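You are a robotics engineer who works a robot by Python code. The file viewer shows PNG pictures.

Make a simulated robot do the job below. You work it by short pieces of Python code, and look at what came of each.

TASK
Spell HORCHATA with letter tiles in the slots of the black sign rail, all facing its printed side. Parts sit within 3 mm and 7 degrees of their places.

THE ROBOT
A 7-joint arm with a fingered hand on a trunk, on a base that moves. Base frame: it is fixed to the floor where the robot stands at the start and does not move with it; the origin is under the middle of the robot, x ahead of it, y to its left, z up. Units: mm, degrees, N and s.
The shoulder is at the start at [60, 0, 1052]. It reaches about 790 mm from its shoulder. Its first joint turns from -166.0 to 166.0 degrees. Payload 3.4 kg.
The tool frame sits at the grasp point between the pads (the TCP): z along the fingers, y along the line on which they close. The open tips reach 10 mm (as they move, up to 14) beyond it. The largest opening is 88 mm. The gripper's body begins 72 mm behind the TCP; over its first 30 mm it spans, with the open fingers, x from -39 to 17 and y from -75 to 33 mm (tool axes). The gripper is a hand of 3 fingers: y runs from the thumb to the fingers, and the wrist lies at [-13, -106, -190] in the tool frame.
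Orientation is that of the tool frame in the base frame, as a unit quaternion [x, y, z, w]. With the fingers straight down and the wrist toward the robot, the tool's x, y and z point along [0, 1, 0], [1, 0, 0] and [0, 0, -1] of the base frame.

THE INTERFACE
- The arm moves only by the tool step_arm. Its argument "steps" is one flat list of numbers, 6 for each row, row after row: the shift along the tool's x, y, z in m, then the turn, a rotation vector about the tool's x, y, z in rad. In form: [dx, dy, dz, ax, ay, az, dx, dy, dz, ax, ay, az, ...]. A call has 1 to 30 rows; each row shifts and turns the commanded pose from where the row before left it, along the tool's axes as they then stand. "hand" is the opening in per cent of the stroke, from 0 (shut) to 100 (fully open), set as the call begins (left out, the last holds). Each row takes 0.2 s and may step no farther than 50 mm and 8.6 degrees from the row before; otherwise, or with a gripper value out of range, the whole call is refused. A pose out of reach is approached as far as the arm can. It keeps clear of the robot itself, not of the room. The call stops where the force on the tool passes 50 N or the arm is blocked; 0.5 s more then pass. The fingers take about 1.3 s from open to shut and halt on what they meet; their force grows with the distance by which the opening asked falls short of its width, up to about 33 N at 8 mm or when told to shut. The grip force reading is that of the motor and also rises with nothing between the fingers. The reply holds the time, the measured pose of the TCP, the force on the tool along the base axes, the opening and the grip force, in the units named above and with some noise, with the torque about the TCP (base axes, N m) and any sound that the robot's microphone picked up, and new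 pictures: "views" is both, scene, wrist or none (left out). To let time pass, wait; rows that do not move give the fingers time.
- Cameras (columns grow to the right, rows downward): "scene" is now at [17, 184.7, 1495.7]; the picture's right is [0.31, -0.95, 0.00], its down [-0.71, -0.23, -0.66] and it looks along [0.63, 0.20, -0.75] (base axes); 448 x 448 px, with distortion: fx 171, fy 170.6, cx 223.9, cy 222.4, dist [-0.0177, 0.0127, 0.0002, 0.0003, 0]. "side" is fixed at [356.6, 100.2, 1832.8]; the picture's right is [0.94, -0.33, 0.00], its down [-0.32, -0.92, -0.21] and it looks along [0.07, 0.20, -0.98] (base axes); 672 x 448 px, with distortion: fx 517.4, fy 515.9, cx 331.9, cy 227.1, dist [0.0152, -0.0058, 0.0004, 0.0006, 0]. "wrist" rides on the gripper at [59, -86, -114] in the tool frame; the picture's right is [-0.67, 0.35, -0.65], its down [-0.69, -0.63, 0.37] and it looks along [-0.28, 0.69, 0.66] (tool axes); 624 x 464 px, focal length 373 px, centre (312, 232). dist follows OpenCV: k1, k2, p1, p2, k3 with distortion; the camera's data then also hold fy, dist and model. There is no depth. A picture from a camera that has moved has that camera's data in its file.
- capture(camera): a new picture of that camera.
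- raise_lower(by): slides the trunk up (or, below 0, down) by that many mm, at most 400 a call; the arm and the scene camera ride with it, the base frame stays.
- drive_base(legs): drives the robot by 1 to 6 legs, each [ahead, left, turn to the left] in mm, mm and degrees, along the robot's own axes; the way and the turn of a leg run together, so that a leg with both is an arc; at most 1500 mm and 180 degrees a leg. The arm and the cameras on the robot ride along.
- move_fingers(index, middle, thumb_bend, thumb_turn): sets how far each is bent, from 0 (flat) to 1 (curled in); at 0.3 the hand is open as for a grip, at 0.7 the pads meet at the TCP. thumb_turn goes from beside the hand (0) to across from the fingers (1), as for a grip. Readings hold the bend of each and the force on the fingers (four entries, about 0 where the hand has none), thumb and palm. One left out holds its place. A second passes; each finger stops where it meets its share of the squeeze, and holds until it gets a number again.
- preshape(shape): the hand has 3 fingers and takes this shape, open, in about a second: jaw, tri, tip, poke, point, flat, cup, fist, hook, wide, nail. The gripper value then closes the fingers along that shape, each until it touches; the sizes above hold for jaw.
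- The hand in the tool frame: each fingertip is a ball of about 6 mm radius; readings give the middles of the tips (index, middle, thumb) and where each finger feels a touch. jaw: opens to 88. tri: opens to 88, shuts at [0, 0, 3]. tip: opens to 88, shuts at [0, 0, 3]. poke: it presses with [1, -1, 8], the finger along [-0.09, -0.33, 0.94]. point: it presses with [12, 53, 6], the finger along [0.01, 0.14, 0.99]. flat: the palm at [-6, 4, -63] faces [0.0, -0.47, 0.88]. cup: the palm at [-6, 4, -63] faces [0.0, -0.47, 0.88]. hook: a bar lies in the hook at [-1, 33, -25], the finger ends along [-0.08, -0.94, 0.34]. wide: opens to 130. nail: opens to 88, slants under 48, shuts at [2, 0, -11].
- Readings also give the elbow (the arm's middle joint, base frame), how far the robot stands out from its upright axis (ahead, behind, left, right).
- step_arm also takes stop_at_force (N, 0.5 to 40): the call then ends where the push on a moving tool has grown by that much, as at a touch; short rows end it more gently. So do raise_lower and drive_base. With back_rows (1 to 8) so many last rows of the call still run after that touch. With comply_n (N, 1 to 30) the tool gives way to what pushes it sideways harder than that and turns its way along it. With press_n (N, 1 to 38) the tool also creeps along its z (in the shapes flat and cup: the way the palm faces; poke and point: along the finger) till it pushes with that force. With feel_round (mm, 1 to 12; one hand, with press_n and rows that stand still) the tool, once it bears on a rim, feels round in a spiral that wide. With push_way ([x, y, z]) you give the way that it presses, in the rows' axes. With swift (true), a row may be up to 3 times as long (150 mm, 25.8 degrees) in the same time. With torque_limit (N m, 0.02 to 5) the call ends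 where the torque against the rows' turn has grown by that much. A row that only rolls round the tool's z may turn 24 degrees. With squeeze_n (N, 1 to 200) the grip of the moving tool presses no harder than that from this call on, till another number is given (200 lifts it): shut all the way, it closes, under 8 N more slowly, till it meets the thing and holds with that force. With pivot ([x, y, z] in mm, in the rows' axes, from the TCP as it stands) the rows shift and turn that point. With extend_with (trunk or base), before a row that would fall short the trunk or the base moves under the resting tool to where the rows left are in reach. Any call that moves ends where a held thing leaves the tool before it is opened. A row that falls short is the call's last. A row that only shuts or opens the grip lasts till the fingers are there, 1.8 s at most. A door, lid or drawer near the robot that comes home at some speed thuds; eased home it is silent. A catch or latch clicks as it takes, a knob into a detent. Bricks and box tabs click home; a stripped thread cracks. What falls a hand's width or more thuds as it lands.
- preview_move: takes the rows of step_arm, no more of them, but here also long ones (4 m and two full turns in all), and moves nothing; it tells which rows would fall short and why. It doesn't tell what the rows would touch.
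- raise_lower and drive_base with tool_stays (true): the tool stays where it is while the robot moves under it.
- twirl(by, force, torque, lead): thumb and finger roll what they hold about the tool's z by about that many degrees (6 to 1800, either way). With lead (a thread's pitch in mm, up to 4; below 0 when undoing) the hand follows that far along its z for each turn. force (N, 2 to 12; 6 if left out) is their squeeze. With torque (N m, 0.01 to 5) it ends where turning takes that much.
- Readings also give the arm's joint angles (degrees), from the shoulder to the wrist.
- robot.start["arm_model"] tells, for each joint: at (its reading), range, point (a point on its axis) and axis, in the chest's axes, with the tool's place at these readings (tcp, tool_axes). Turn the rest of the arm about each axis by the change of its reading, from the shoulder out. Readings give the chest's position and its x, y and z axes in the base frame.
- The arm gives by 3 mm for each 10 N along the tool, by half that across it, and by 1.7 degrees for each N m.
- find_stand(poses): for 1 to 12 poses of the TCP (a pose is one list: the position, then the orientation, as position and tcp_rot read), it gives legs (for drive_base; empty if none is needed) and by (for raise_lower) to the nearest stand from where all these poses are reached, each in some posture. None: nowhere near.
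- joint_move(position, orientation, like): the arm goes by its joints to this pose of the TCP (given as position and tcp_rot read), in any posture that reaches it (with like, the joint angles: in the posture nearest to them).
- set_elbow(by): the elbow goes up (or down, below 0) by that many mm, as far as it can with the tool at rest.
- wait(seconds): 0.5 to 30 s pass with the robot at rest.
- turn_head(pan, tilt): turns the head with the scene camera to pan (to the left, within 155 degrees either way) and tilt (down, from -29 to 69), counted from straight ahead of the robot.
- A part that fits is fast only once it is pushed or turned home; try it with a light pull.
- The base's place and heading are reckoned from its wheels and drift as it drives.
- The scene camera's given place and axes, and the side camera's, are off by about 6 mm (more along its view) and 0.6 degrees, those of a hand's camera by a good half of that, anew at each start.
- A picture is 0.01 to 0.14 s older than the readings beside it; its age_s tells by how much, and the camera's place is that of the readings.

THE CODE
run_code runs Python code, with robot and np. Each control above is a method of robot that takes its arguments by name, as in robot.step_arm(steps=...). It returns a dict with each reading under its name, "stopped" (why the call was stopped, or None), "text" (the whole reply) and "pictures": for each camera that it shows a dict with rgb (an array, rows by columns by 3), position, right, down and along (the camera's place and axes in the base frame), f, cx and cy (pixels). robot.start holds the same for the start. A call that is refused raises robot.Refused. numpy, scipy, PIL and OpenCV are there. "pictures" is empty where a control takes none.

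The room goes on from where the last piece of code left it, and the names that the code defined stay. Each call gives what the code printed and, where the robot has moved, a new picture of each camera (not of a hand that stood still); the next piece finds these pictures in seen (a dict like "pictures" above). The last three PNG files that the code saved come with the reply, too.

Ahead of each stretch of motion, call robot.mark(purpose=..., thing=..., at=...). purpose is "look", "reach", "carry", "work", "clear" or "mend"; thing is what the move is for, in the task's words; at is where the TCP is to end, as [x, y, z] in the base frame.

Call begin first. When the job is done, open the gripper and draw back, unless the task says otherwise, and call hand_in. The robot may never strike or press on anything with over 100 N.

Request:
begin()

```text
The code runs in /workdir/runs/start0.
t: 0.0
position: [119.4, 330.2, 1133.3]
tcp_rot: [0.706, 0.708, -0.001, 0.002]
wrist_force: [0.4, 0.2, 0.2]
torque: [0.03, 0.0, 0.0]
width: 87.4
grip_force: 0.1
shape: jaw
bend: [0.3, 0.3, 0.3, 0.97]
finger forces: [0.0, 0.1, 0.0, 0.1, 0.1, 0.0]
fingertips: [[5.4, 49.1, 2.4], [-8.5, 49.5, 3.4], [-0.1, -50.3, 0.7]]
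joint angles: [-68.1, -6.9, 27.5, 100.9, -33.7, 89.3, 97.0]
elbow: [43.2, 5.3, 1313.1]
trunk travel left (down, up): [-525.0, 65.0]
robot x, y, heading: [-5.8, -2.5, 0.2]
stands out: [245.0, 245.0, 407.0, 236.0]
chest position: [-0.6, 0.3, 1052.5]
chest axes: [[1.0, 0.0, 0.001], [0.0, 1.0, -0.0009], [-0.001, 0.0009, 1.0]]
head pan, tilt: [17.9, 48.4]
at 0 s; pictures: scene, wrist, side
```

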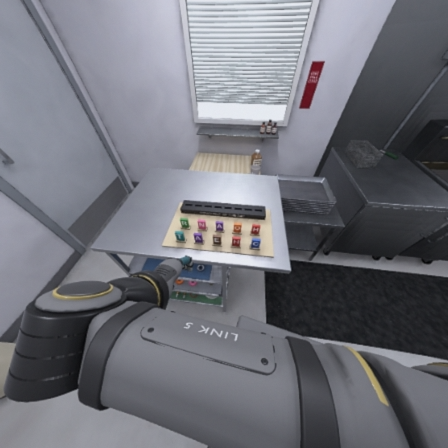

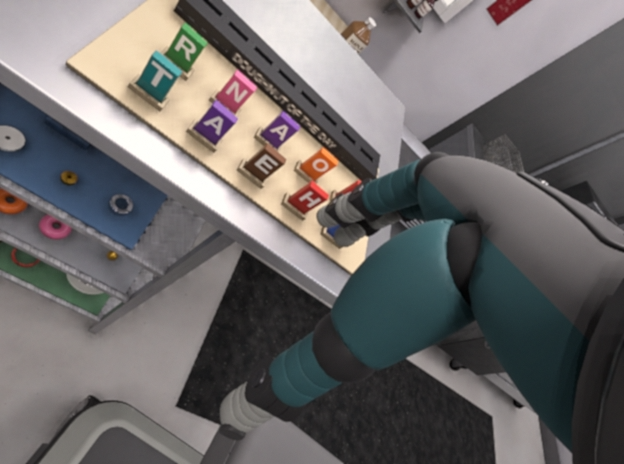

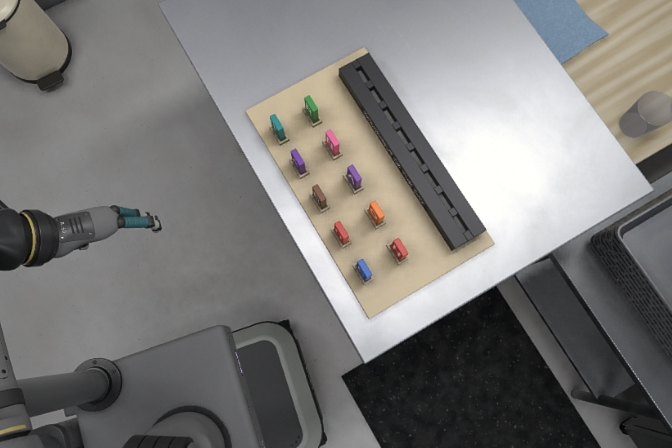

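```python
import numpy as np, cv2
from PIL import Image
S=robot.start
print(S.keys())
for k,v in S['pictures'].items():
    print(k,{a:(b if a!='rgb' else b.shape) for a,b in v.items()})
print(S['arm_model'])
def crop(p,box,s,name):
    im=Image.fromarray(p['rgb'] if isinstance(p,dict) else p).crop(box)
    im=im.resize((im.width*s,im.height*s),Image.BICUBIC); im.save(name)
P=S['pictures']
crop(P['scene'],(155,185,295,265),8,'a.png')
crop(P['side'],(230,30,510,330),4,'b.png')
crop(P['wrist'],(50,0,400,280),3,'c.png')
```

```text
dict_keys(['stopped', 'text', 't', 'position', 'tcp_rot', 'wrist_force', 'torque', 'width', 'grip_force', 'shape', 'bend', 'finger forces', 'fingertips', 'joint angles', 'elbow', 'trunk travel left (down, up)', 'robot x, y, heading', 'stands out', 'chest position', 'chest axes', 'head pan, tilt', 'pictures', 'arm_model'])
scene {'position': array([  17. ,  184.7, 1495.7]), 'right': array([ 0.3066, -0.9518,  0.0012]), 'down': array([-0.7108, -0.2298, -0.6648]), 'along': array([ 0.6331,  0.203 , -0.747 ]), 'f': 171.0, 'cx': 223.9, 'cy': 222.4, 'fy': 170.6, 'dist': array([-0.0177,  0.0127,  0.0002,  0.0003,  0.    ]), 'model': 'radial', 'age_s': 0.107, 'rgb': (448, 448, 3)}
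wrist {'position': array([  34.7,  388.1, 1244.6]), 'right': array([ 0.3472, -0.6685,  0.6577]), 'down': array([-0.6275, -0.6867, -0.3669]), 'along': array([ 0.6969, -0.2854, -0.658 ]), 'f': 373.4, 'cx': 312.0, 'cy': 232.0, 'age_s': 0.111, 'rgb': (464, 624, 3)}
side {'position': array([ 356.6,  100.2, 1832.8]), 'right': array([ 0.9449, -0.3273,  0.    ]), 'down': array([-0.3202, -0.9246, -0.2064]), 'along': array([ 0.0676,  0.1951, -0.9785]), 'f': 517.4, 'cx': 331.9, 'cy': 227.1, 'fy': 515.9, 'dist': array([ 0.0152, -0.0058,  0.0004,  0.0006,  0.    ]), 'model': 'radial', 'age_s': 0.093, 'rgb': (448, 672, 3)}
{'at': [-68.06, -6.88, 27.51, 100.88, -33.65, 89.27, 96.96], 'range': [[-164.0, 164.0], [-84.0, 118.0], [-147.0, 147.0], [2.0, 147.0], [-164.0, 164.0], [-115.0, 115.0], [-172.0, 172.0]], 'point': [[60.9, -0.9, -153.2], [61.0, -1.0, 0.3], [57.6, -9.7, 77.8], [46.2, 3.7, 262.5], [35.2, 105.0, 288.4], [16.3, 314.7, 271.0], [58.4, 314.7, 215.1]], 'axis': [[-0.001, 0.0009, -1.0], [-0.9276, 0.3736, 0.0012], [-0.0438, -0.112, 0.9927], [-0.9941, -0.0941, -0.0545], [-0.0894, 0.9926, -0.0821], [-0.7932, -0.1208, -0.5968], [0.6011, 0.0008, -0.7992]], 'slides': [False, False, False, False, False, False, False], 'tcp': [122.0, 327.5, 81.2], 'tool_axes': [[-0.0002, 1.0, 0.0009], [1.0, 0.0002, -0.0009], [-0.0009, 0.0009, -1.0]]}
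at 0 s; pictures: a.png, b.png, c.png
```

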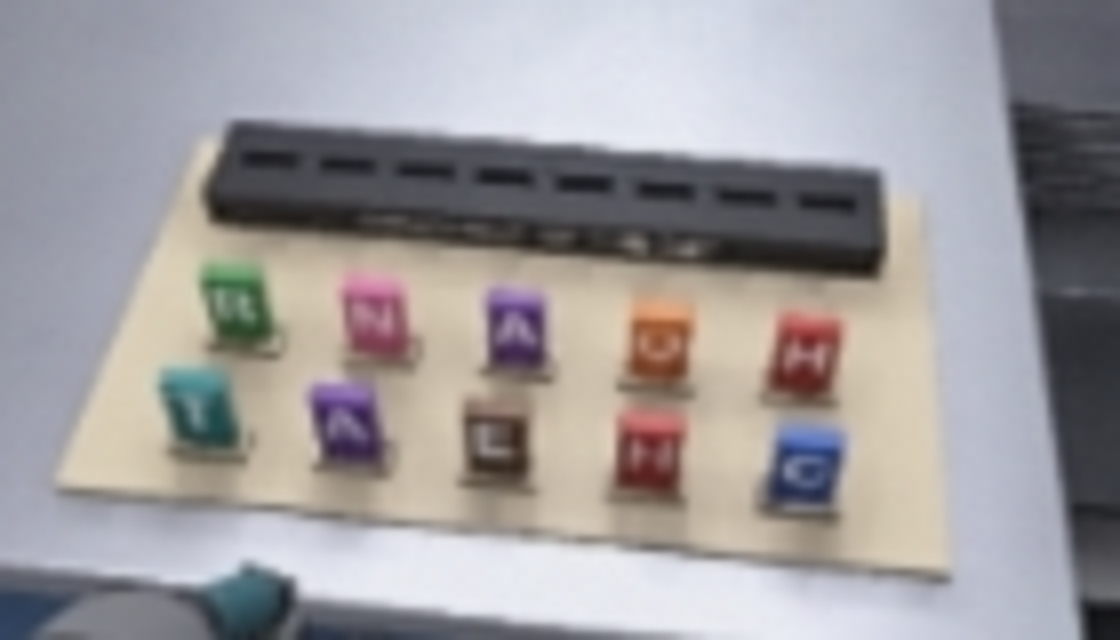

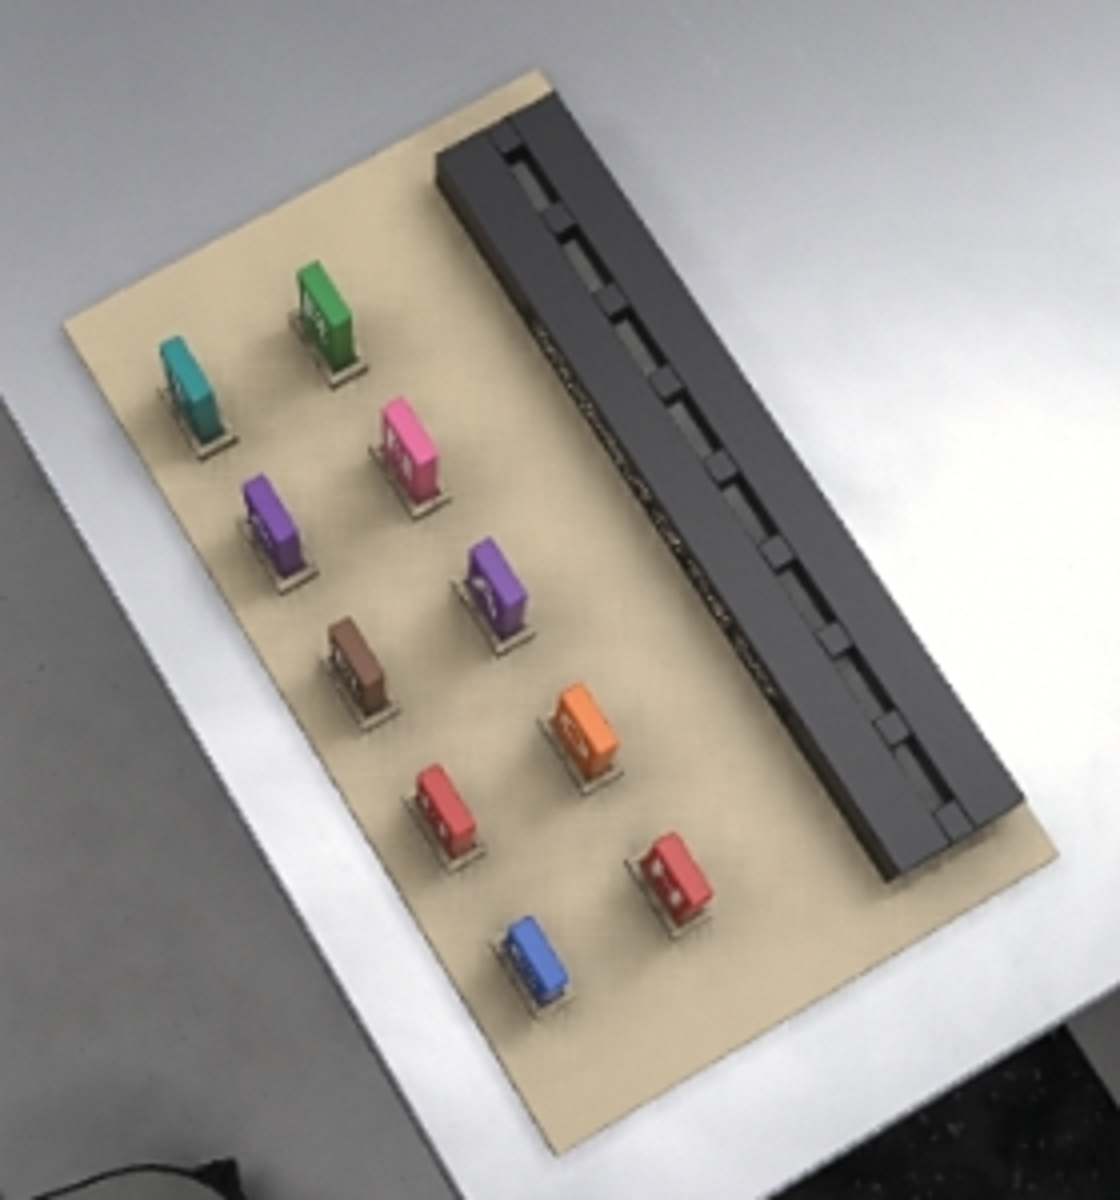

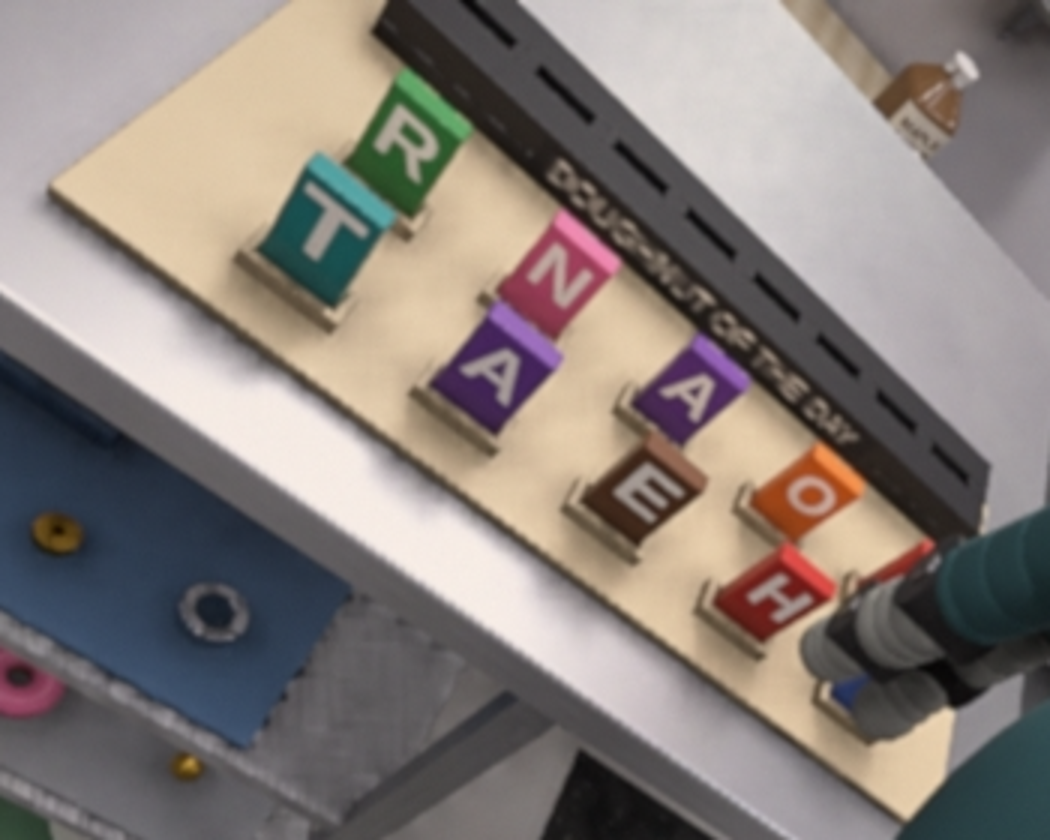

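```python
def cap(cam,n=1):
    ims=[]
    for i in range(n):
        r=robot.capture(camera=cam)
        p=r['pictures'][cam]; ims.append(p['rgb'].astype(np.float32))
    p=dict(p); p['f32']=np.mean(ims,0); p['rgb']=np.clip(p['f32']+.5,0,255).astype(np.uint8)
    p['read']={k:v for k,v in r.items() if k not in('pictures','text')}
    return p
A={c:cap(c,8) for c in ['scene','side','wrist']}
for k,v in A.items(): print(k,v['position'],v['right'],v['down'],v['along'])
print(A['wrist']['read'])
def K(p): return np.array([[p['f'],0,p['cx']],[0,p.get('fy',p['f']),p['cy']],[0,0,1.]])
def D(p): return np.array(p.get('dist',np.zeros(5)),float)
def Rm(p): return np.array([p['right'],p['down'],p['along']],float)
def proj(p,X):
    X=np.atleast_2d(np.array(X,float)); c=(X-p['position'])@Rm(p).T
    u,_=cv2.projectPoints(c.reshape(-1,1,3),np.zeros(3),np.zeros(3),K(p),D(p)); return u.reshape(-1,2)
def ray(p,uv):
    n=cv2.undistortPoints(np.array(uv,float).reshape(-1,1,2),K(p),D(p)).reshape(-1,2)
    d=np.c_[n,np.ones(len(n))]@Rm(p); return d/np.linalg.norm(d,axis=1,keepdims=True)
def onz(p,uv,z):
    d=ray(p,uv); return p['position']+d*((z-p['position'][2])/d[:,2])[:,None]
def tri(obs):
    M=np.zeros((3,3));b=np.zeros(3)
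    for p,uv in obs:
        d=ray(p,uv)[0]; Q=np.eye(3)-np.outer(d,d); M+=Q; b+=Q@p['position']
    X=np.linalg.solve(M,b); return X,[ (proj(p,X)[0]-uv).round(1) for p,uv in obs]
def cp(box,s,uv): return np.array([box[0]+(uv[0]+.5)/s-.5,box[1]+(uv[1]+.5)/s-.5])
sc=lambda *u:cp((155,185),8,u); sd=lambda *u:cp((230,30),4,u); wr=lambda *u:cp((50,0),3,u)
pts={'mat FL':(sc(56,490),sd(63,323),wr(48,188)),'mat FR':(sc(950,575),sd(558,1155),wr(905,820)),
'mat BR':(sc(920,197),sd(1059,853),None),'mat BL':(sc(203,138),sd(537,67),None),
'railTop FL':(sc(207,186),sd(437,155),wr(385,5)),'railTop FR':(sc(886,248),sd(898,868),None),'railTop BR':(sc(880,170),sd(1026,797),wr(990,467)),'railTop BL':(sc(232,121),sd(556,91),None),
'T':(sc(192,378),sd(188,368),wr(351,190)),'R':(sc(229,272),sd(324,293),wr(433,105)),'O':(sc(662,310),sd(590,718),wr(833,472)),'H':(sc(651,422),sd(446,797),wr(804,570))}
for k,v in pts.items():
    o=[(A[c],u) for c,u in zip(['scene','side','wrist'],v) if u is not None]
    X,e=tri(o); print(k,X.round(1),e)
crop(A['scene'],(155,185,295,265),8,'a.png')
crop(A['side'],(230,30,510,330),4,'b.png')
crop(A['wrist'],(50,0,400,280),3,'c.png')
```

```text
scene [  17.   184.7 1495.7] [ 0.3066 -0.9518  0.0012] [-0.7108 -0.2298 -0.6648] [ 0.6331  0.203  -0.747 ]
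side [ 356.6  100.2 1832.8] [ 0.9449 -0.3273  0.    ] [-0.3202 -0.9246 -0.2064] [ 0.0676  0.1951 -0.9785]
wrist [  34.7  388.1 1244.6] [ 0.3472 -0.6685  0.6577] [-0.6275 -0.6867 -0.3669] [ 0.6969 -0.2854 -0.658 ]
{'stopped': None, 'taken': ''}
mat FL [337.2 575.5 868.4] [array([-0. , -0.8]), array([-0.4, -0.1]), array([-0.6,  3.2])]
mat FR [439.1 109.2 855.4] [array([-2.5, -0.7]), array([ 3.1, -1.8]), array([3.5, 7.7])]
mat BR [697.5 158.6 882.5] [array([-0.7, -0.3]), array([0.4, 1.9])]
mat BL [606.2 622.9 881.8] [array([-0., -0.]), array([0. , 0.1])]
railTop FL [541.7 585.9 897.6] [array([-0.5,  1.2]), array([ 1.1, -0.5]), array([ 2.9, -1.6])]
railTop FR [616.2 173.7 910.5] [array([-0.8, -0.4]), array([0.5, 2.2])]
railTop BR [688.3 188.7 903.6] [array([-1.,  0.]), array([1.2, 0.3]), array([1.2, 1.6])]
railTop BL [604.4 595.2 905.4] [array([0.1, 0. ]), array([-0.1, -0.2])]
T [387.5 505.4 930.7] [array([-0.2, -0.3]), array([-0.2, -0.7]), array([0.6, 2.6])]
R [459.4 519.5 933.2] [array([-0.1, -0. ]), array([-0.2, -0.9]), array([1. , 1.9])]
O [508.9 284.9 928.7] [array([-1. ,  0.1]), array([ 1.2, -0.3]), array([1.6, 2.1])]
H [435.1 271.1 928.6] [array([-1.1, -0.4]), array([1. , 0.2]), array([1.1, 2.9])]
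at 0 s; pictures: a.png, b.png, c.png
```

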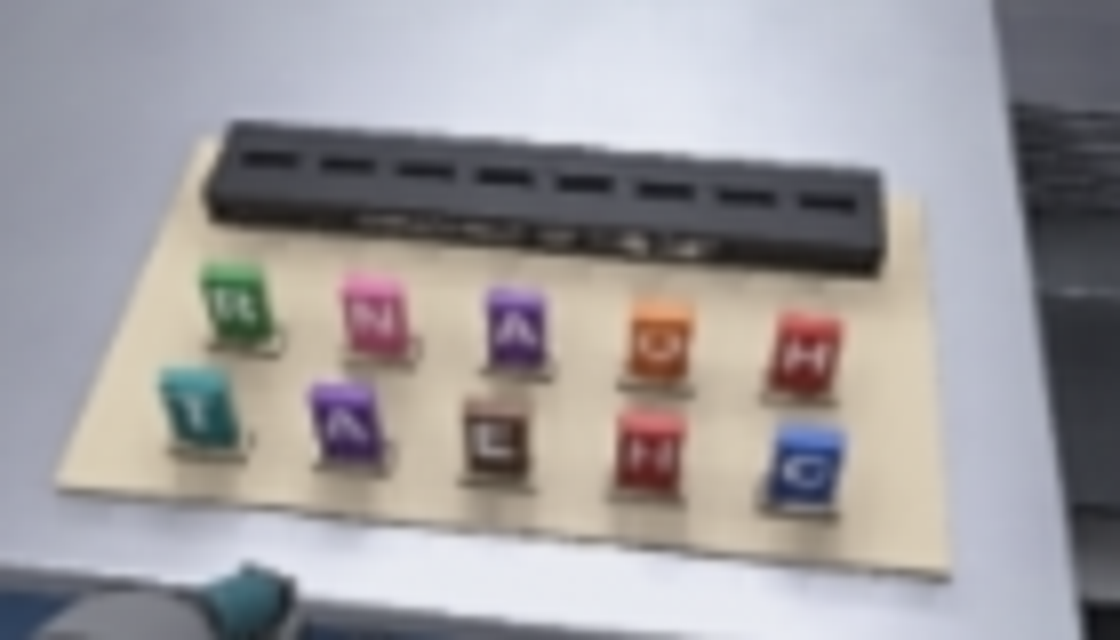

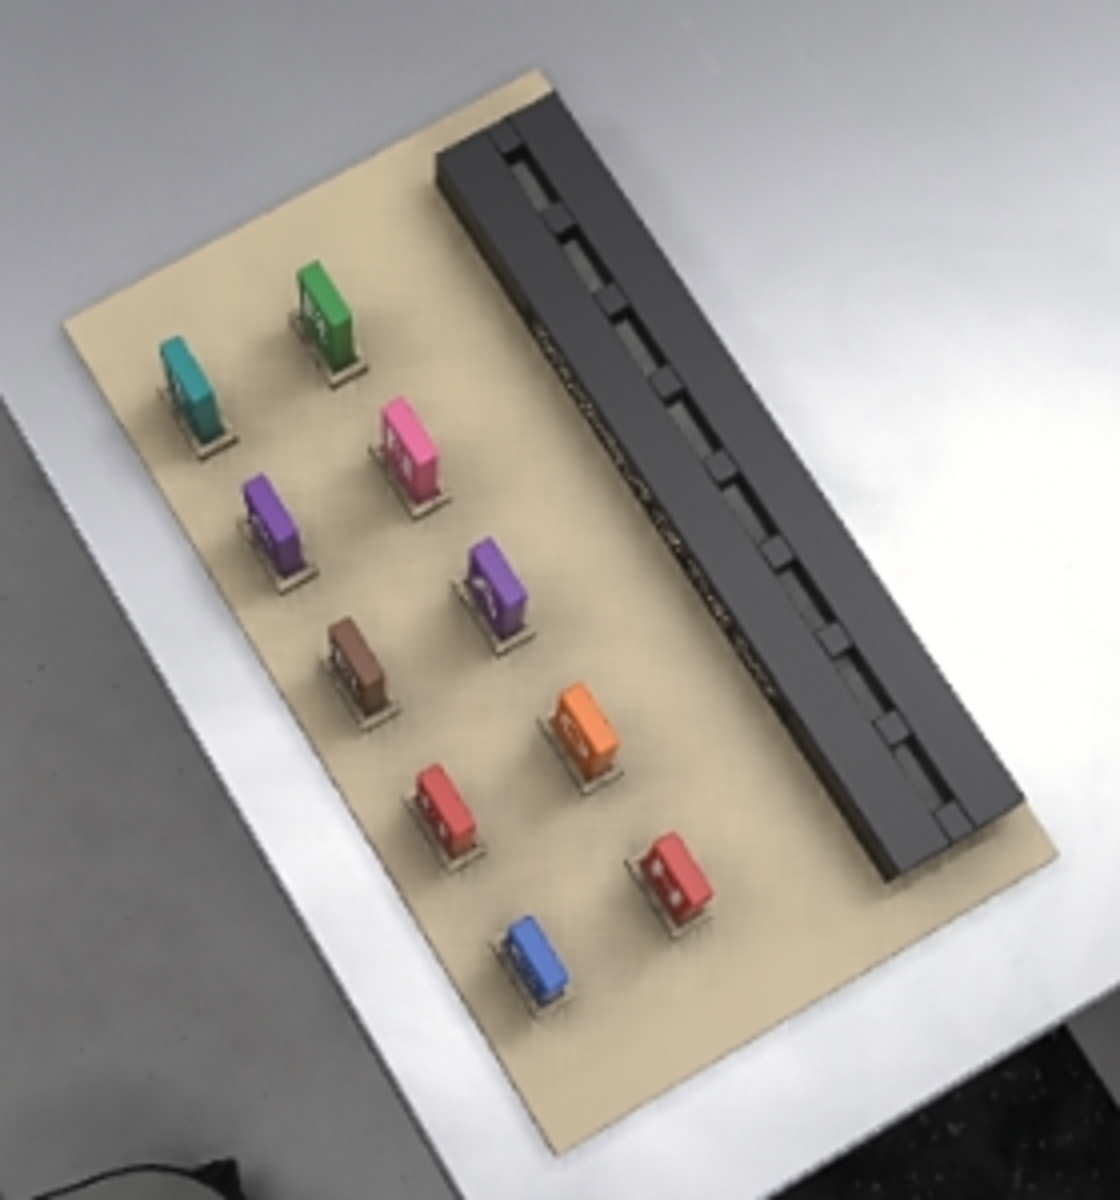

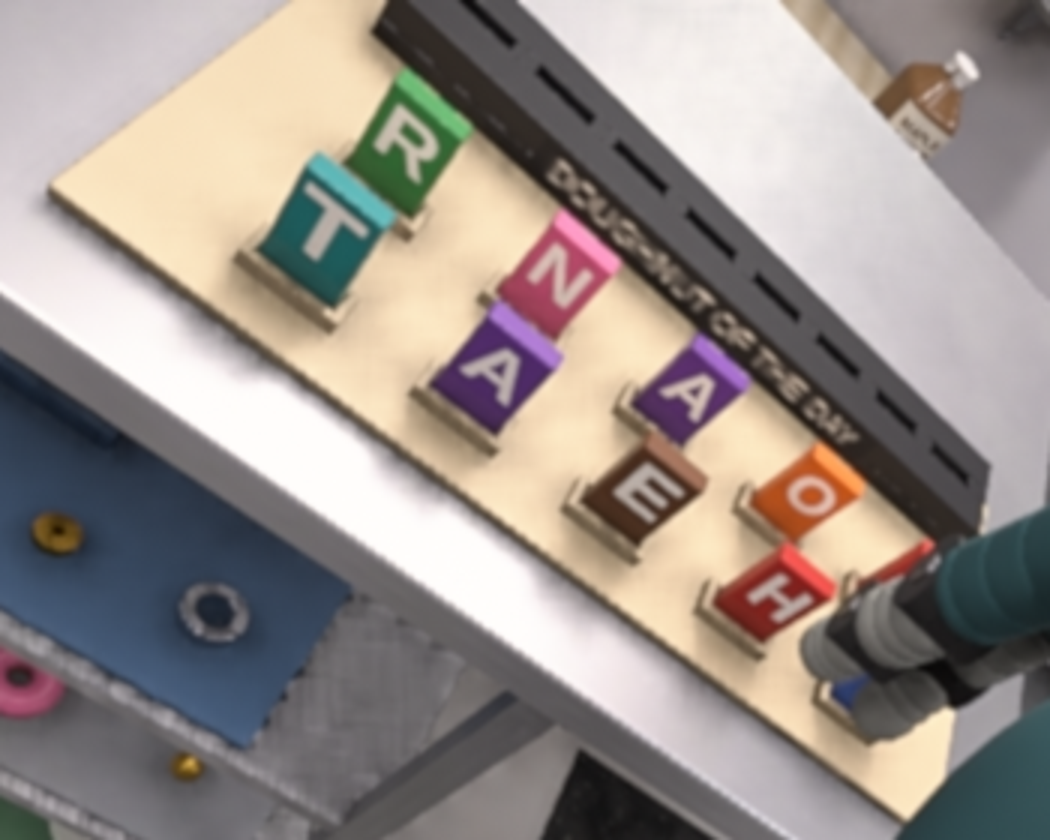

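```python
from scipy.spatial.transform import Rotation as Rot
yaw=np.radians(11.6)
def axes(yaw): return np.array([np.cos(yaw),np.sin(yaw),0]),np.array([-np.sin(yaw),np.cos(yaw),0])
n_,l_=axes(yaw)
def ortho(p,z,nr,lr,s,yaw):
    n_,l_=axes(yaw)
    ns=np.arange(nr[1],nr[0],-1/s); ls=np.arange(lr[1],lr[0],-1/s)
    X=ns[:,None,None]*n_+ls[None,:,None]*l_+np.array([0,0,z])
    uv=proj(p,X.reshape(-1,3)).reshape(len(ns),len(ls),2).astype(np.float32)
    return cv2.remap(p['rgb'],uv[...,0],uv[...,1],cv2.INTER_CUBIC)
im=ortho(A['side'],903,(400,750),(0,520),2.5,yaw); Image.fromarray((255*(im/255.)**.7).astype(np.uint8)).save('a.png')
im=ortho(A['side'],930,(400,750),(0,520),2.5,yaw); Image.fromarray(im).save('b.png')
for uv in [(162,5),(365,362),(650,190)]:
    X=onz(A['side'],uv,875)[0]; print('table',X.round(),(X@n_).round(),(X@l_).round())
def Rtool(yaw):
    n_,l_=axes(yaw); return np.array([l_,n_,[0,0,-1.]]).T
q=Rot.from_matrix(Rtool(yaw)).as_quat()
poses=[list(n*n_+l*l_+[0,0,z])+list(q) for n,l,z in [(680,445,910),(680,85,910),(680,445,990),(680,85,990),(480,415,915),(480,100,915),(480,100,990),(480,415,990)]]
r=robot.find_stand(poses=[[float(x) for x in p] for p in poses]); print(r['text'])
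Image.fromarray(A['scene']['rgb']).resize((1344,1344),Image.BICUBIC).save('c.png')
```

```text
table [244. 853. 875.] 411.0 786.0
table [398.  38. 875.] 397.0 -43.0
table [1021.  161.  875.] 1032.0 -47.0
legs: [[75.0, 225.0, 0.0], [0.0, 0.0, 15.0]]
by: 0.0
at 0 s; pictures: scene, wrist, side, a.png, b.png, c.png
```

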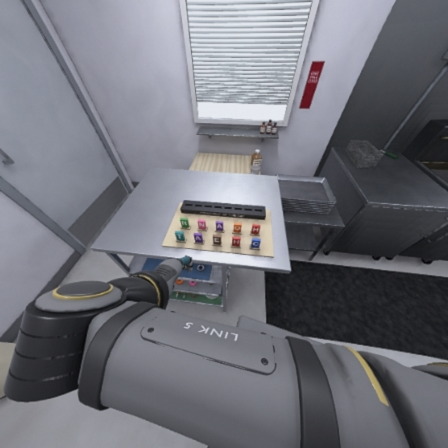

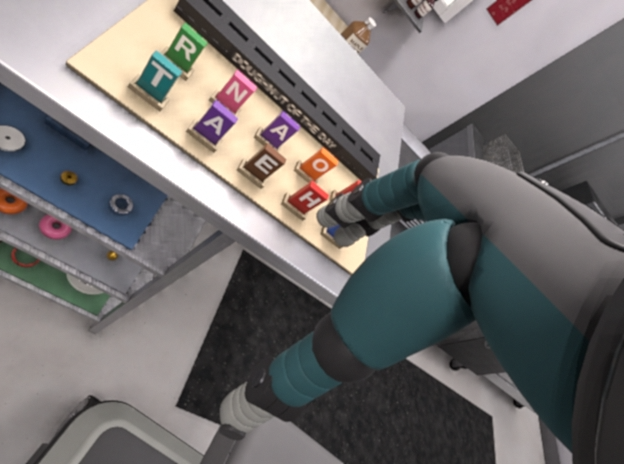

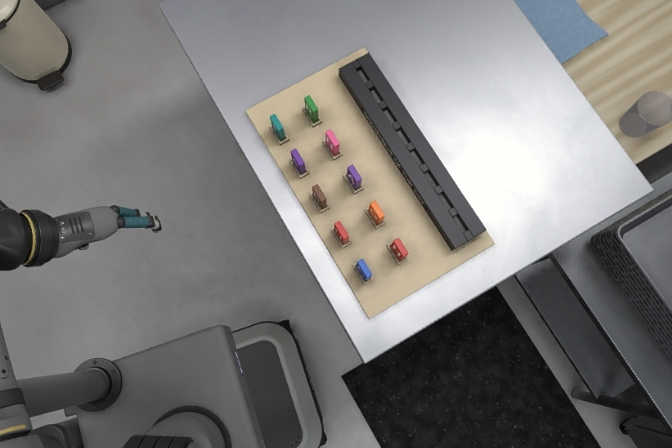

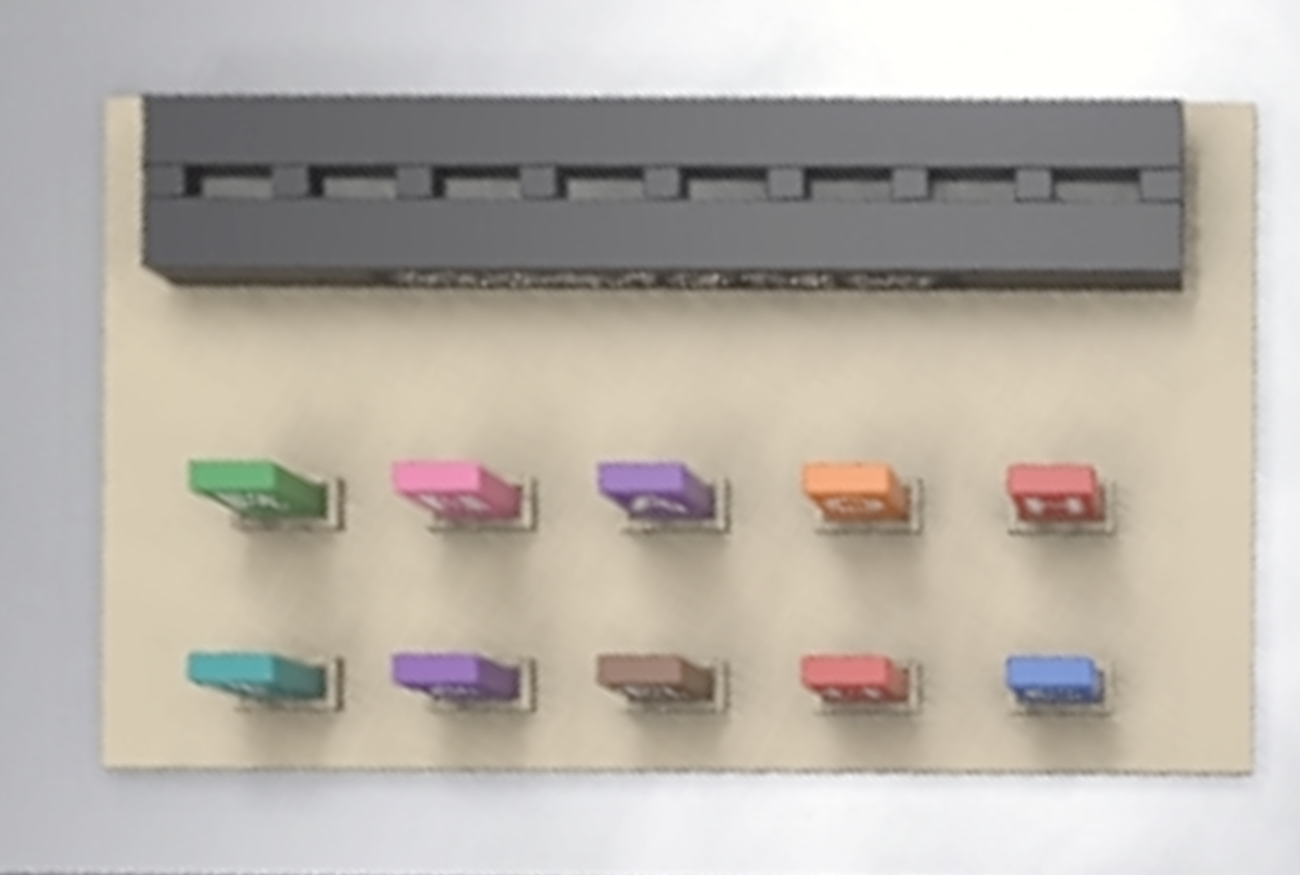

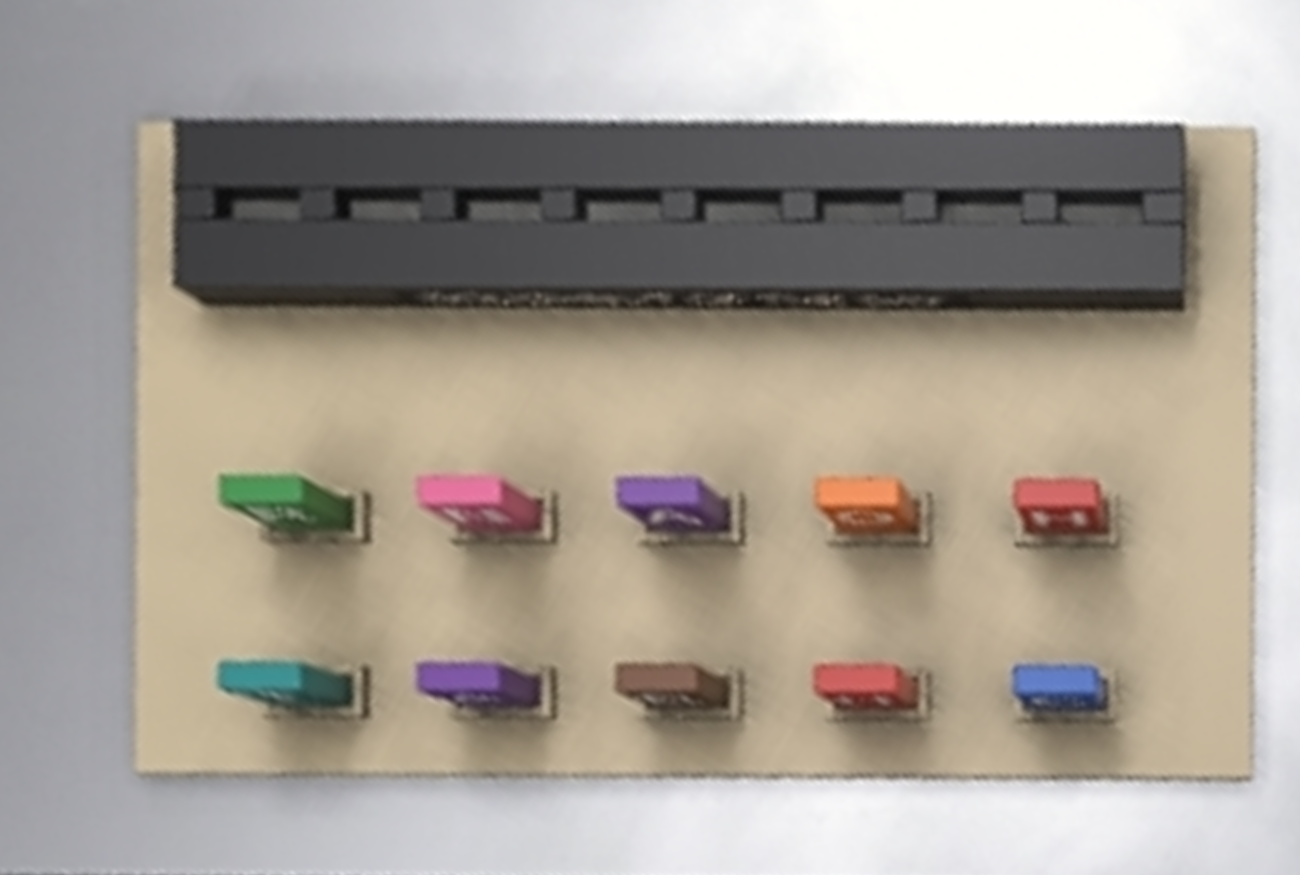

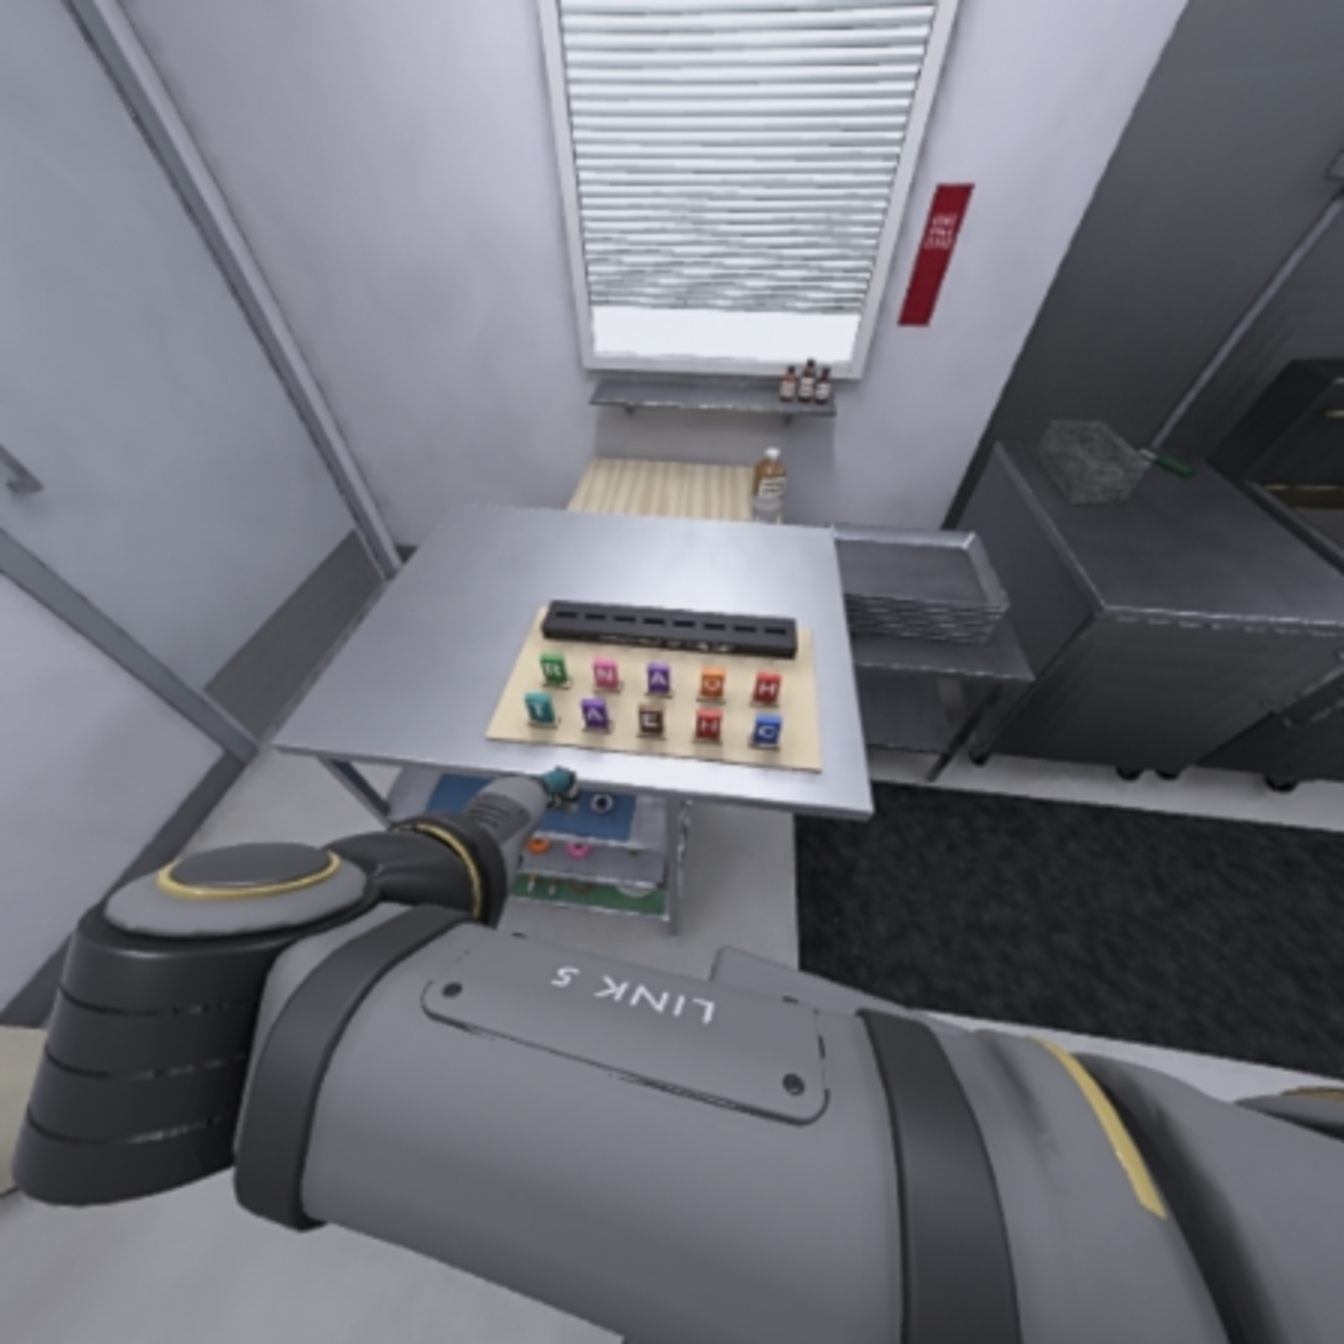

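```python
from scipy.optimize import least_squares
AM=S['arm_model']; q0=np.array(AM['at']); rng=np.array(AM['range']); PT=np.array(AM['point']); AX=np.array(AM['axis']); AX/=np.linalg.norm(AX,axis=1,keepdims=True)
def fk(q):
    R=np.eye(3); t=np.zeros(3); pts=[]
    for i in range(7):
        pts.append(R@PT[i]+t)
        Ri=Rot.from_rotvec(AX[i]*np.radians(q[i]-q0[i])).as_matrix()
        t=t+R@(PT[i]-Ri@PT[i]); R=R@Ri
    return R@np.array(AM['tcp'])+t, R@np.array(AM['tool_axes']).T, pts
def ik(p,R,qs):
    def f(q):
        a,b,_=fk(q); return np.r_[a-p,200*Rot.from_matrix(b@R.T).as_rotvec(),0.005*(q-qs)]
    s=least_squares(f,qs,bounds=(rng[:,0],rng[:,1])); return s.x,np.linalg.norm(s.fun[:6])
for (bn,bl) in [(100,250),(100,200),(80,250),(120,205)]:
    print('stand',bn,bl)
    qs=q0.copy()
    for n,l,z in [(560,300,1050),(480,415,915),(480,100,915),(555,100,915),(678,440,915),(678,440,975),(678,90,915)]:
        qq,e=ik(np.array([n-bn,l-bl,z-1052.]),Rtool(0),qs); qs=qq
        print((n,l,z),qq.round(),round(e,1),fk(qq)[2][3].round())
```

```text
stand 100 250
(560, 300, 1050) [-47. -12. -36. 119. -22.  35.  24.] 0.0 [ 59. -33. 261.]
(480, 415, 915) [-58.  -1. -22. 139. -65.  23.  93.] 0.0 [ 86.  15. 261.]
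(480, 100, 915) [-58. -49. -85. 138. -70.  28.  19.] 0.0 [ -13. -183.  174.]
(555, 100, 915) [-80. -49. -96. 123. -73.  29.  26.] 0.0 [  62. -203.  169.]
(678, 440, 915) [-157.  -58. -111.   91.  -93.   56.   74.] 0.0 [282. -59. 129.]
(678, 440, 975) [-156.  -54. -105.   87.  -87.   61.   67.] 0.0 [271. -59. 147.]
(678, 90, 915) [-107.  -68.  -99.   92.  -81.   45.   22.] 0.0 [ 166. -224.   91.]
stand 100 200
(560, 300, 1050) [-40.  -7. -22. 117. -23.  36.  32.] 0.0 [ 68. -12. 263.]
(480, 415, 915) [-57.   5. -14. 132. -60.  27.  94.] 0.0 [ 99.  43. 256.]
(480, 100, 915) [-57. -37. -79. 144. -69.  20.  32.] 0.0 [   7. -147.  212.]
(555, 100, 915) [-85. -38. -96. 128. -74.  24.  38.] 0.0 [  80. -169.  202.]
(678, 440, 915) [-164.  -70. -101.   83. -105.   68.   73.] 0.0 [308. -37.  82.]
(678, 440, 975) [-164.  -68.  -93.   80. -102.   75.   67.] 0.0 [303. -35.  95.]
(678, 90, 915) [-110.  -79.  -89.   97.  -98.   57.   32.] 0.0 [ 179. -231.   49.]
stand 80 250
(560, 300, 1050) [-35.  -6. -27. 115. -13.  34.  16.] 0.0 [ 75. -11. 262.]
(480, 415, 915) [-51.   2. -18. 135. -62.  21.  89.] 0.0 [ 97.  26. 259.]
(480, 100, 915) [ -17.    5.  -53.  134. -112.  -26.   87.] 0.0 [111. -14. 258.]
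(555, 100, 915) [ -15.   21.  -47.  119. -106.  -31.   93.] 0.0 [178.   4. 235.]
(678, 440, 915) [ -63.   57.  -64.   85. -121.  -35.  168.] 0.0 [190. 187. 131.]
(678, 440, 975) [ -65.   53.  -70.   81. -125.  -43.  172.] 0.0 [181. 181. 146.]
(678, 90, 915) [-17.  53. -59.  86. -96. -49. 111.] 0.0 [278.  36. 143.]
stand 120 205
(560, 300, 1050) [-46. -13. -26. 121. -29.  38.  37.] 0.0 [ 53. -32. 261.]
(480, 415, 915) [-61.   2. -15. 136. -62.  29.  98.] 0.0 [ 89.  31. 259.]
(480, 100, 915) [-50. -39. -75. 147. -66.  21.  26.] 0.8 [ -16. -144.  207.]
(555, 100, 915) [-78. -36. -93. 132. -70.  21.  34.] 0.0 [  62. -159.  210.]
(678, 440, 915) [-49.  36. -25.  90. -10.  24.  40.] 0.0 [190. 124. 192.]
(678, 440, 975) [-48.  30. -25.  86. -10.  33.  37.] 0.0 [178. 108. 209.]
(678, 90, 915) [ 32.  27.  17. 102.  13.  17. -30.] 0.0 [192. -72. 217.]
at 0 s; pictures: none, as the robot has not moved
```

```python
def brief(r,keys=('stopped','t','position','tcp_rot','wrist_force','torque','width','grip_force','finger forces','joint angles')):
    print({k:(np.array(r[k]).round(4).tolist() if isinstance(r.get(k),(list,np.ndarray)) else r.get(k)) for k in keys})
robot.mark(purpose='reach',thing='letter tile H',at=[70,600,1133])
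r=robot.drive_base(legs=[[40,245,11.1]]); print(r['text'])
last=r
B={c:cap(c,6) for c in ['scene','side','wrist']}
```

```text
t: 2.1
position: [72.3, 593.4, 1132.5]
tcp_rot: [0.637, 0.771, 0.0, 0.002]
wrist_force: [0.0, 0.3, -0.5]
torque: [-0.02, -0.02, -0.01]
width: 87.5
grip_force: 0.0
shape: jaw
bend: [0.3, 0.3, 0.3, 0.97]
finger forces: [0.1, 0.1, 0.0, 0.1, 0.0, 0.0]
fingertips: [[5.4, 49.1, 2.4], [-8.5, 49.5, 3.4], [-0.1, -50.3, 0.7]]
joint angles: [-68.0, -6.8, 27.5, 100.9, -33.7, 89.3, 96.9]
elbow: [58.0, 258.8, 1312.0]
trunk travel left (down, up): [-525.0, 65.0]
robot x, y, heading: [14.7, 246.0, 11.0]
stands out: [263.0, 263.0, 407.0, 281.0]
chest position: [16.2, 248.6, 1051.1]
chest axes: [[0.9819, 0.1892, 0.0009], [-0.1892, 0.9819, -0.0012], [-0.0011, 0.001, 1.0]]
head pan, tilt: [17.9, 48.4]
at 2 s; pictures: scene, wrist, side
```

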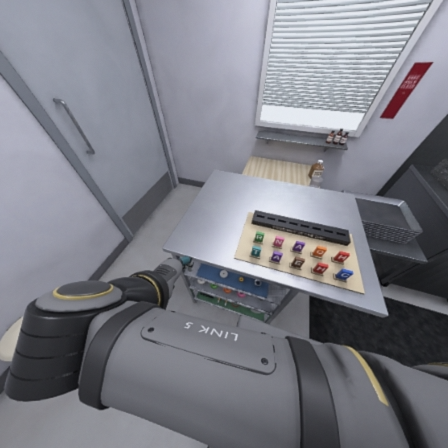

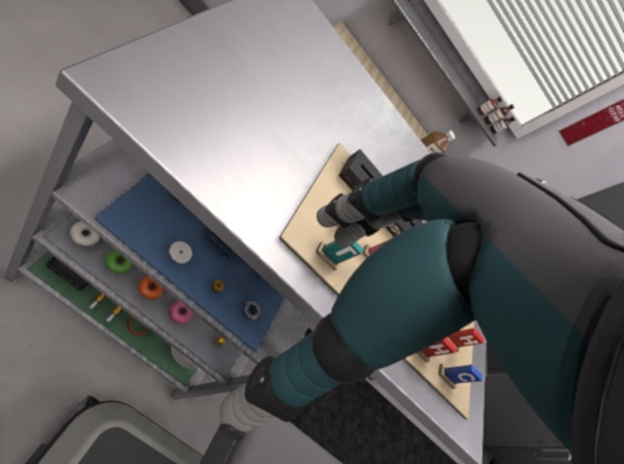

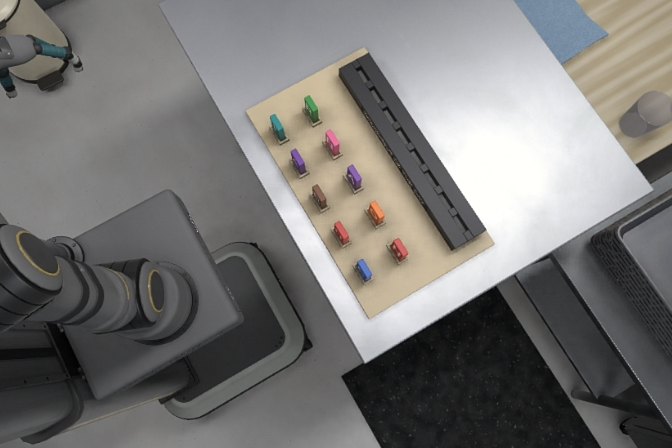

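```python
yaw=np.radians(11.3); n_,l_=axes(yaw)
def W(n,l,z): return n*n_+l*l_+np.array([0,0,z*1.])
def NL(X): X=np.array(X,float); return np.array([X@n_,X@l_,X[2]])
def pose(r): return np.array(r['position'],float),Rot.from_quat(r['tcp_rot']).as_matrix()
def rows_from(p,R,ps,Rs):
    out=[]
    for p1,R1 in zip(ps,Rs):
        out+=list(R.T@(p1-p)/1000)+list(Rot.from_matrix(R.T@R1).as_rotvec()); p,R=p1,R1
    return [float(x) for x in out]
def curve(pts,rad=25):
    pts=[np.array(x,float) for x in pts]; out=[pts[0]]
    for i in range(1,len(pts)-1):
        a,b,c=pts[i-1],pts[i],pts[i+1]; rr=rad[i-1] if np.ndim(rad) else rad
        la,lc=np.linalg.norm(a-b),np.linalg.norm(c-b)
        ra=min(rr,la*(1 if i==1 else .5)); rc=min(rr,lc*(1 if i==len(pts)-2 else .5))
        s=b+(a-b)/la*ra; e=b+(c-b)/lc*rc
        for t in np.linspace(0,1,15): out.append((1-t)**2*s+2*t*(1-t)*b+t*t*e)
    out.append(pts[-1]); return np.array(out)
def plan(p,R,wps,R1=None,vmax=42,acc=14,rad=25,v0=0):
    C=curve([p]+list(wps),rad); s=np.r_[0,np.cumsum(np.linalg.norm(np.diff(C,axis=0),axis=1))]; L=s[-1]
    N=1
    while True:
        k=np.arange(N)+.5; v=np.minimum(vmax,np.minimum(v0+acc*k,acc*(N-k)))
        if v.sum()>=L: break
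        N+=1
    ss=np.cumsum(v)*L/v.sum()
    ps=np.array([np.interp(ss,s,C[:,i]) for i in range(3)]).T
    rv=Rot.from_matrix(R.T@(R if R1 is None else R1)).as_rotvec()
    return ps,[R@Rot.from_rotvec(rv*x/max(L,1e-9)).as_matrix() for x in ss]
LOG=[]
def go(wps,R1=None,vmax=42,acc=14,rad=25,still=0,frm=None,**kw):
    global last
    p,R=pose(last) if frm is None else frm
    ps,Rs=plan(p,R,wps,R1,vmax,acc,rad)
    st=rows_from(p,R,ps,Rs)+[0.]*6*still
    last=robot.step_arm(steps=st,**kw); LOG.append(last)
    rep(last); return last
def rep(r):
    p,R=pose(r); e=np.degrees(Rot.from_matrix(R@Rtool(yaw).T).as_rotvec()); F=np.array(r['wrist_force'])
    print('t',r['t'],'stop',r['stopped'],'nlz',NL(p).round(1),'rot',NL(e).round(2),'F',NL(F).round(1),'w',r['width'],'g',r['grip_force'],'ff',r['finger forces'],'q',np.round(r['joint angles']).tolist())
p,R=pose(last); print(NL(p))
route=[W(360,330,1080),W(480,178,990),W(480,178,915),W(480,178,995),W(678,428,995),W(678,428,920),W(678,428,995),W(555,178,995),W(555,178,915),W(555,178,995),W(480,98,995),W(480,98,915),W(480,98,995),W(678,80,995),W(678,80,920),W(678,80,995),W(480,415,995),W(480,415,915)]
print(robot.preview_move(steps=rows_from(p,R,route,[Rtool(yaw)]*len(route)))['text'])
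```

```text
[ 187.17288181  567.72983215 1132.5       ]
every row is in reach
fingertips at the last pose, as now bent (base frame): [[437.0, 515.0, 912.0], [441.0, 502.0, 911.0], [341.0, 491.0, 913.0]]
at 2 s; pictures: scene, wrist, side
```

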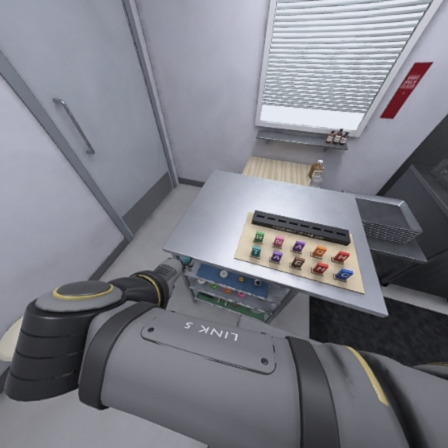

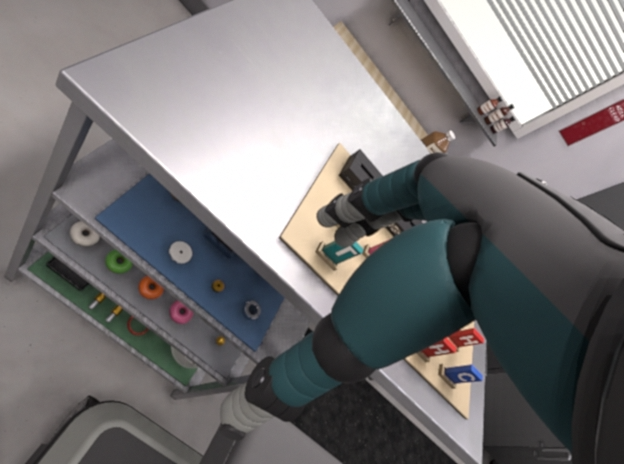

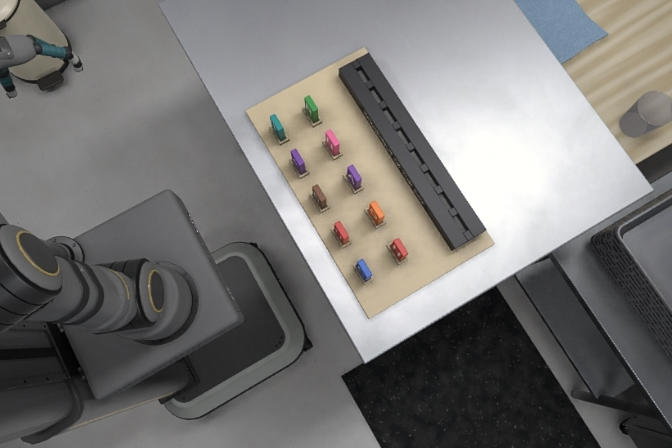

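```python
robot.mark(purpose='reach',thing='letter tile H',at=W(480,178,917).round().tolist())
go([W(400,285,1035)],R1=Rtool(yaw),hand=45,vmax=46,acc=18)
print(last['text'])
C1={c:cap(c,6) for c in ['wrist','side']}; C1r=last
Image.fromarray(C1['wrist']['rgb']).resize((1248,928),Image.BICUBIC).save('a.png')
```

```text
t 5.6 stop None nlz [ 403.5  281.  1033.3] rot [-0.23  0.1  -0.1 ] F [0.6 0.5 0.3] w 38.2 g 0.0 ff [0.0, 0.0, 0.0, 0.0, 0.0, 0.0] q [-53.0, -45.0, -29.0, 144.0, -48.0, 50.0, 48.0]
t: 5.6
position: [340.6, 354.6, 1033.3]
tcp_rot: [0.635, 0.773, -0.002, 0.001]
wrist_force: [0.5, 0.6, 0.3]
torque: [0.0, 0.02, -0.01]
width: 38.2
grip_force: 0.0
shape: jaw
bend: [0.52, 0.53, 0.53, 1.0]
finger forces: [0.0, 0.0, 0.0, 0.0, 0.0, 0.0]
fingertips: [[4.5, 25.3, 3.0], [-8.6, 24.8, 2.6], [-1.0, -27.2, 2.4]]
joint angles: [-53.3, -45.2, -29.2, 144.0, -48.1, 50.4, 48.3]
elbow: [19.1, 102.9, 1257.6]
joints allow a turn about the tool's z of: [160.0, -220.0]
trunk travel left (down, up): [-525.0, 65.0]
robot x, y, heading: [14.7, 245.9, 11.0]
stands out: [393.0, 263.0, 258.0, 281.0]
chest position: [15.6, 246.7, 1051.3]
chest axes: [[0.9819, 0.1892, 0.0007], [-0.1892, 0.9819, -0.0004], [-0.0008, 0.0002, 1.0]]
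head pan, tilt: [17.9, 48.4]
at 6 s; pictures: scene, wrist, side, a.png
```

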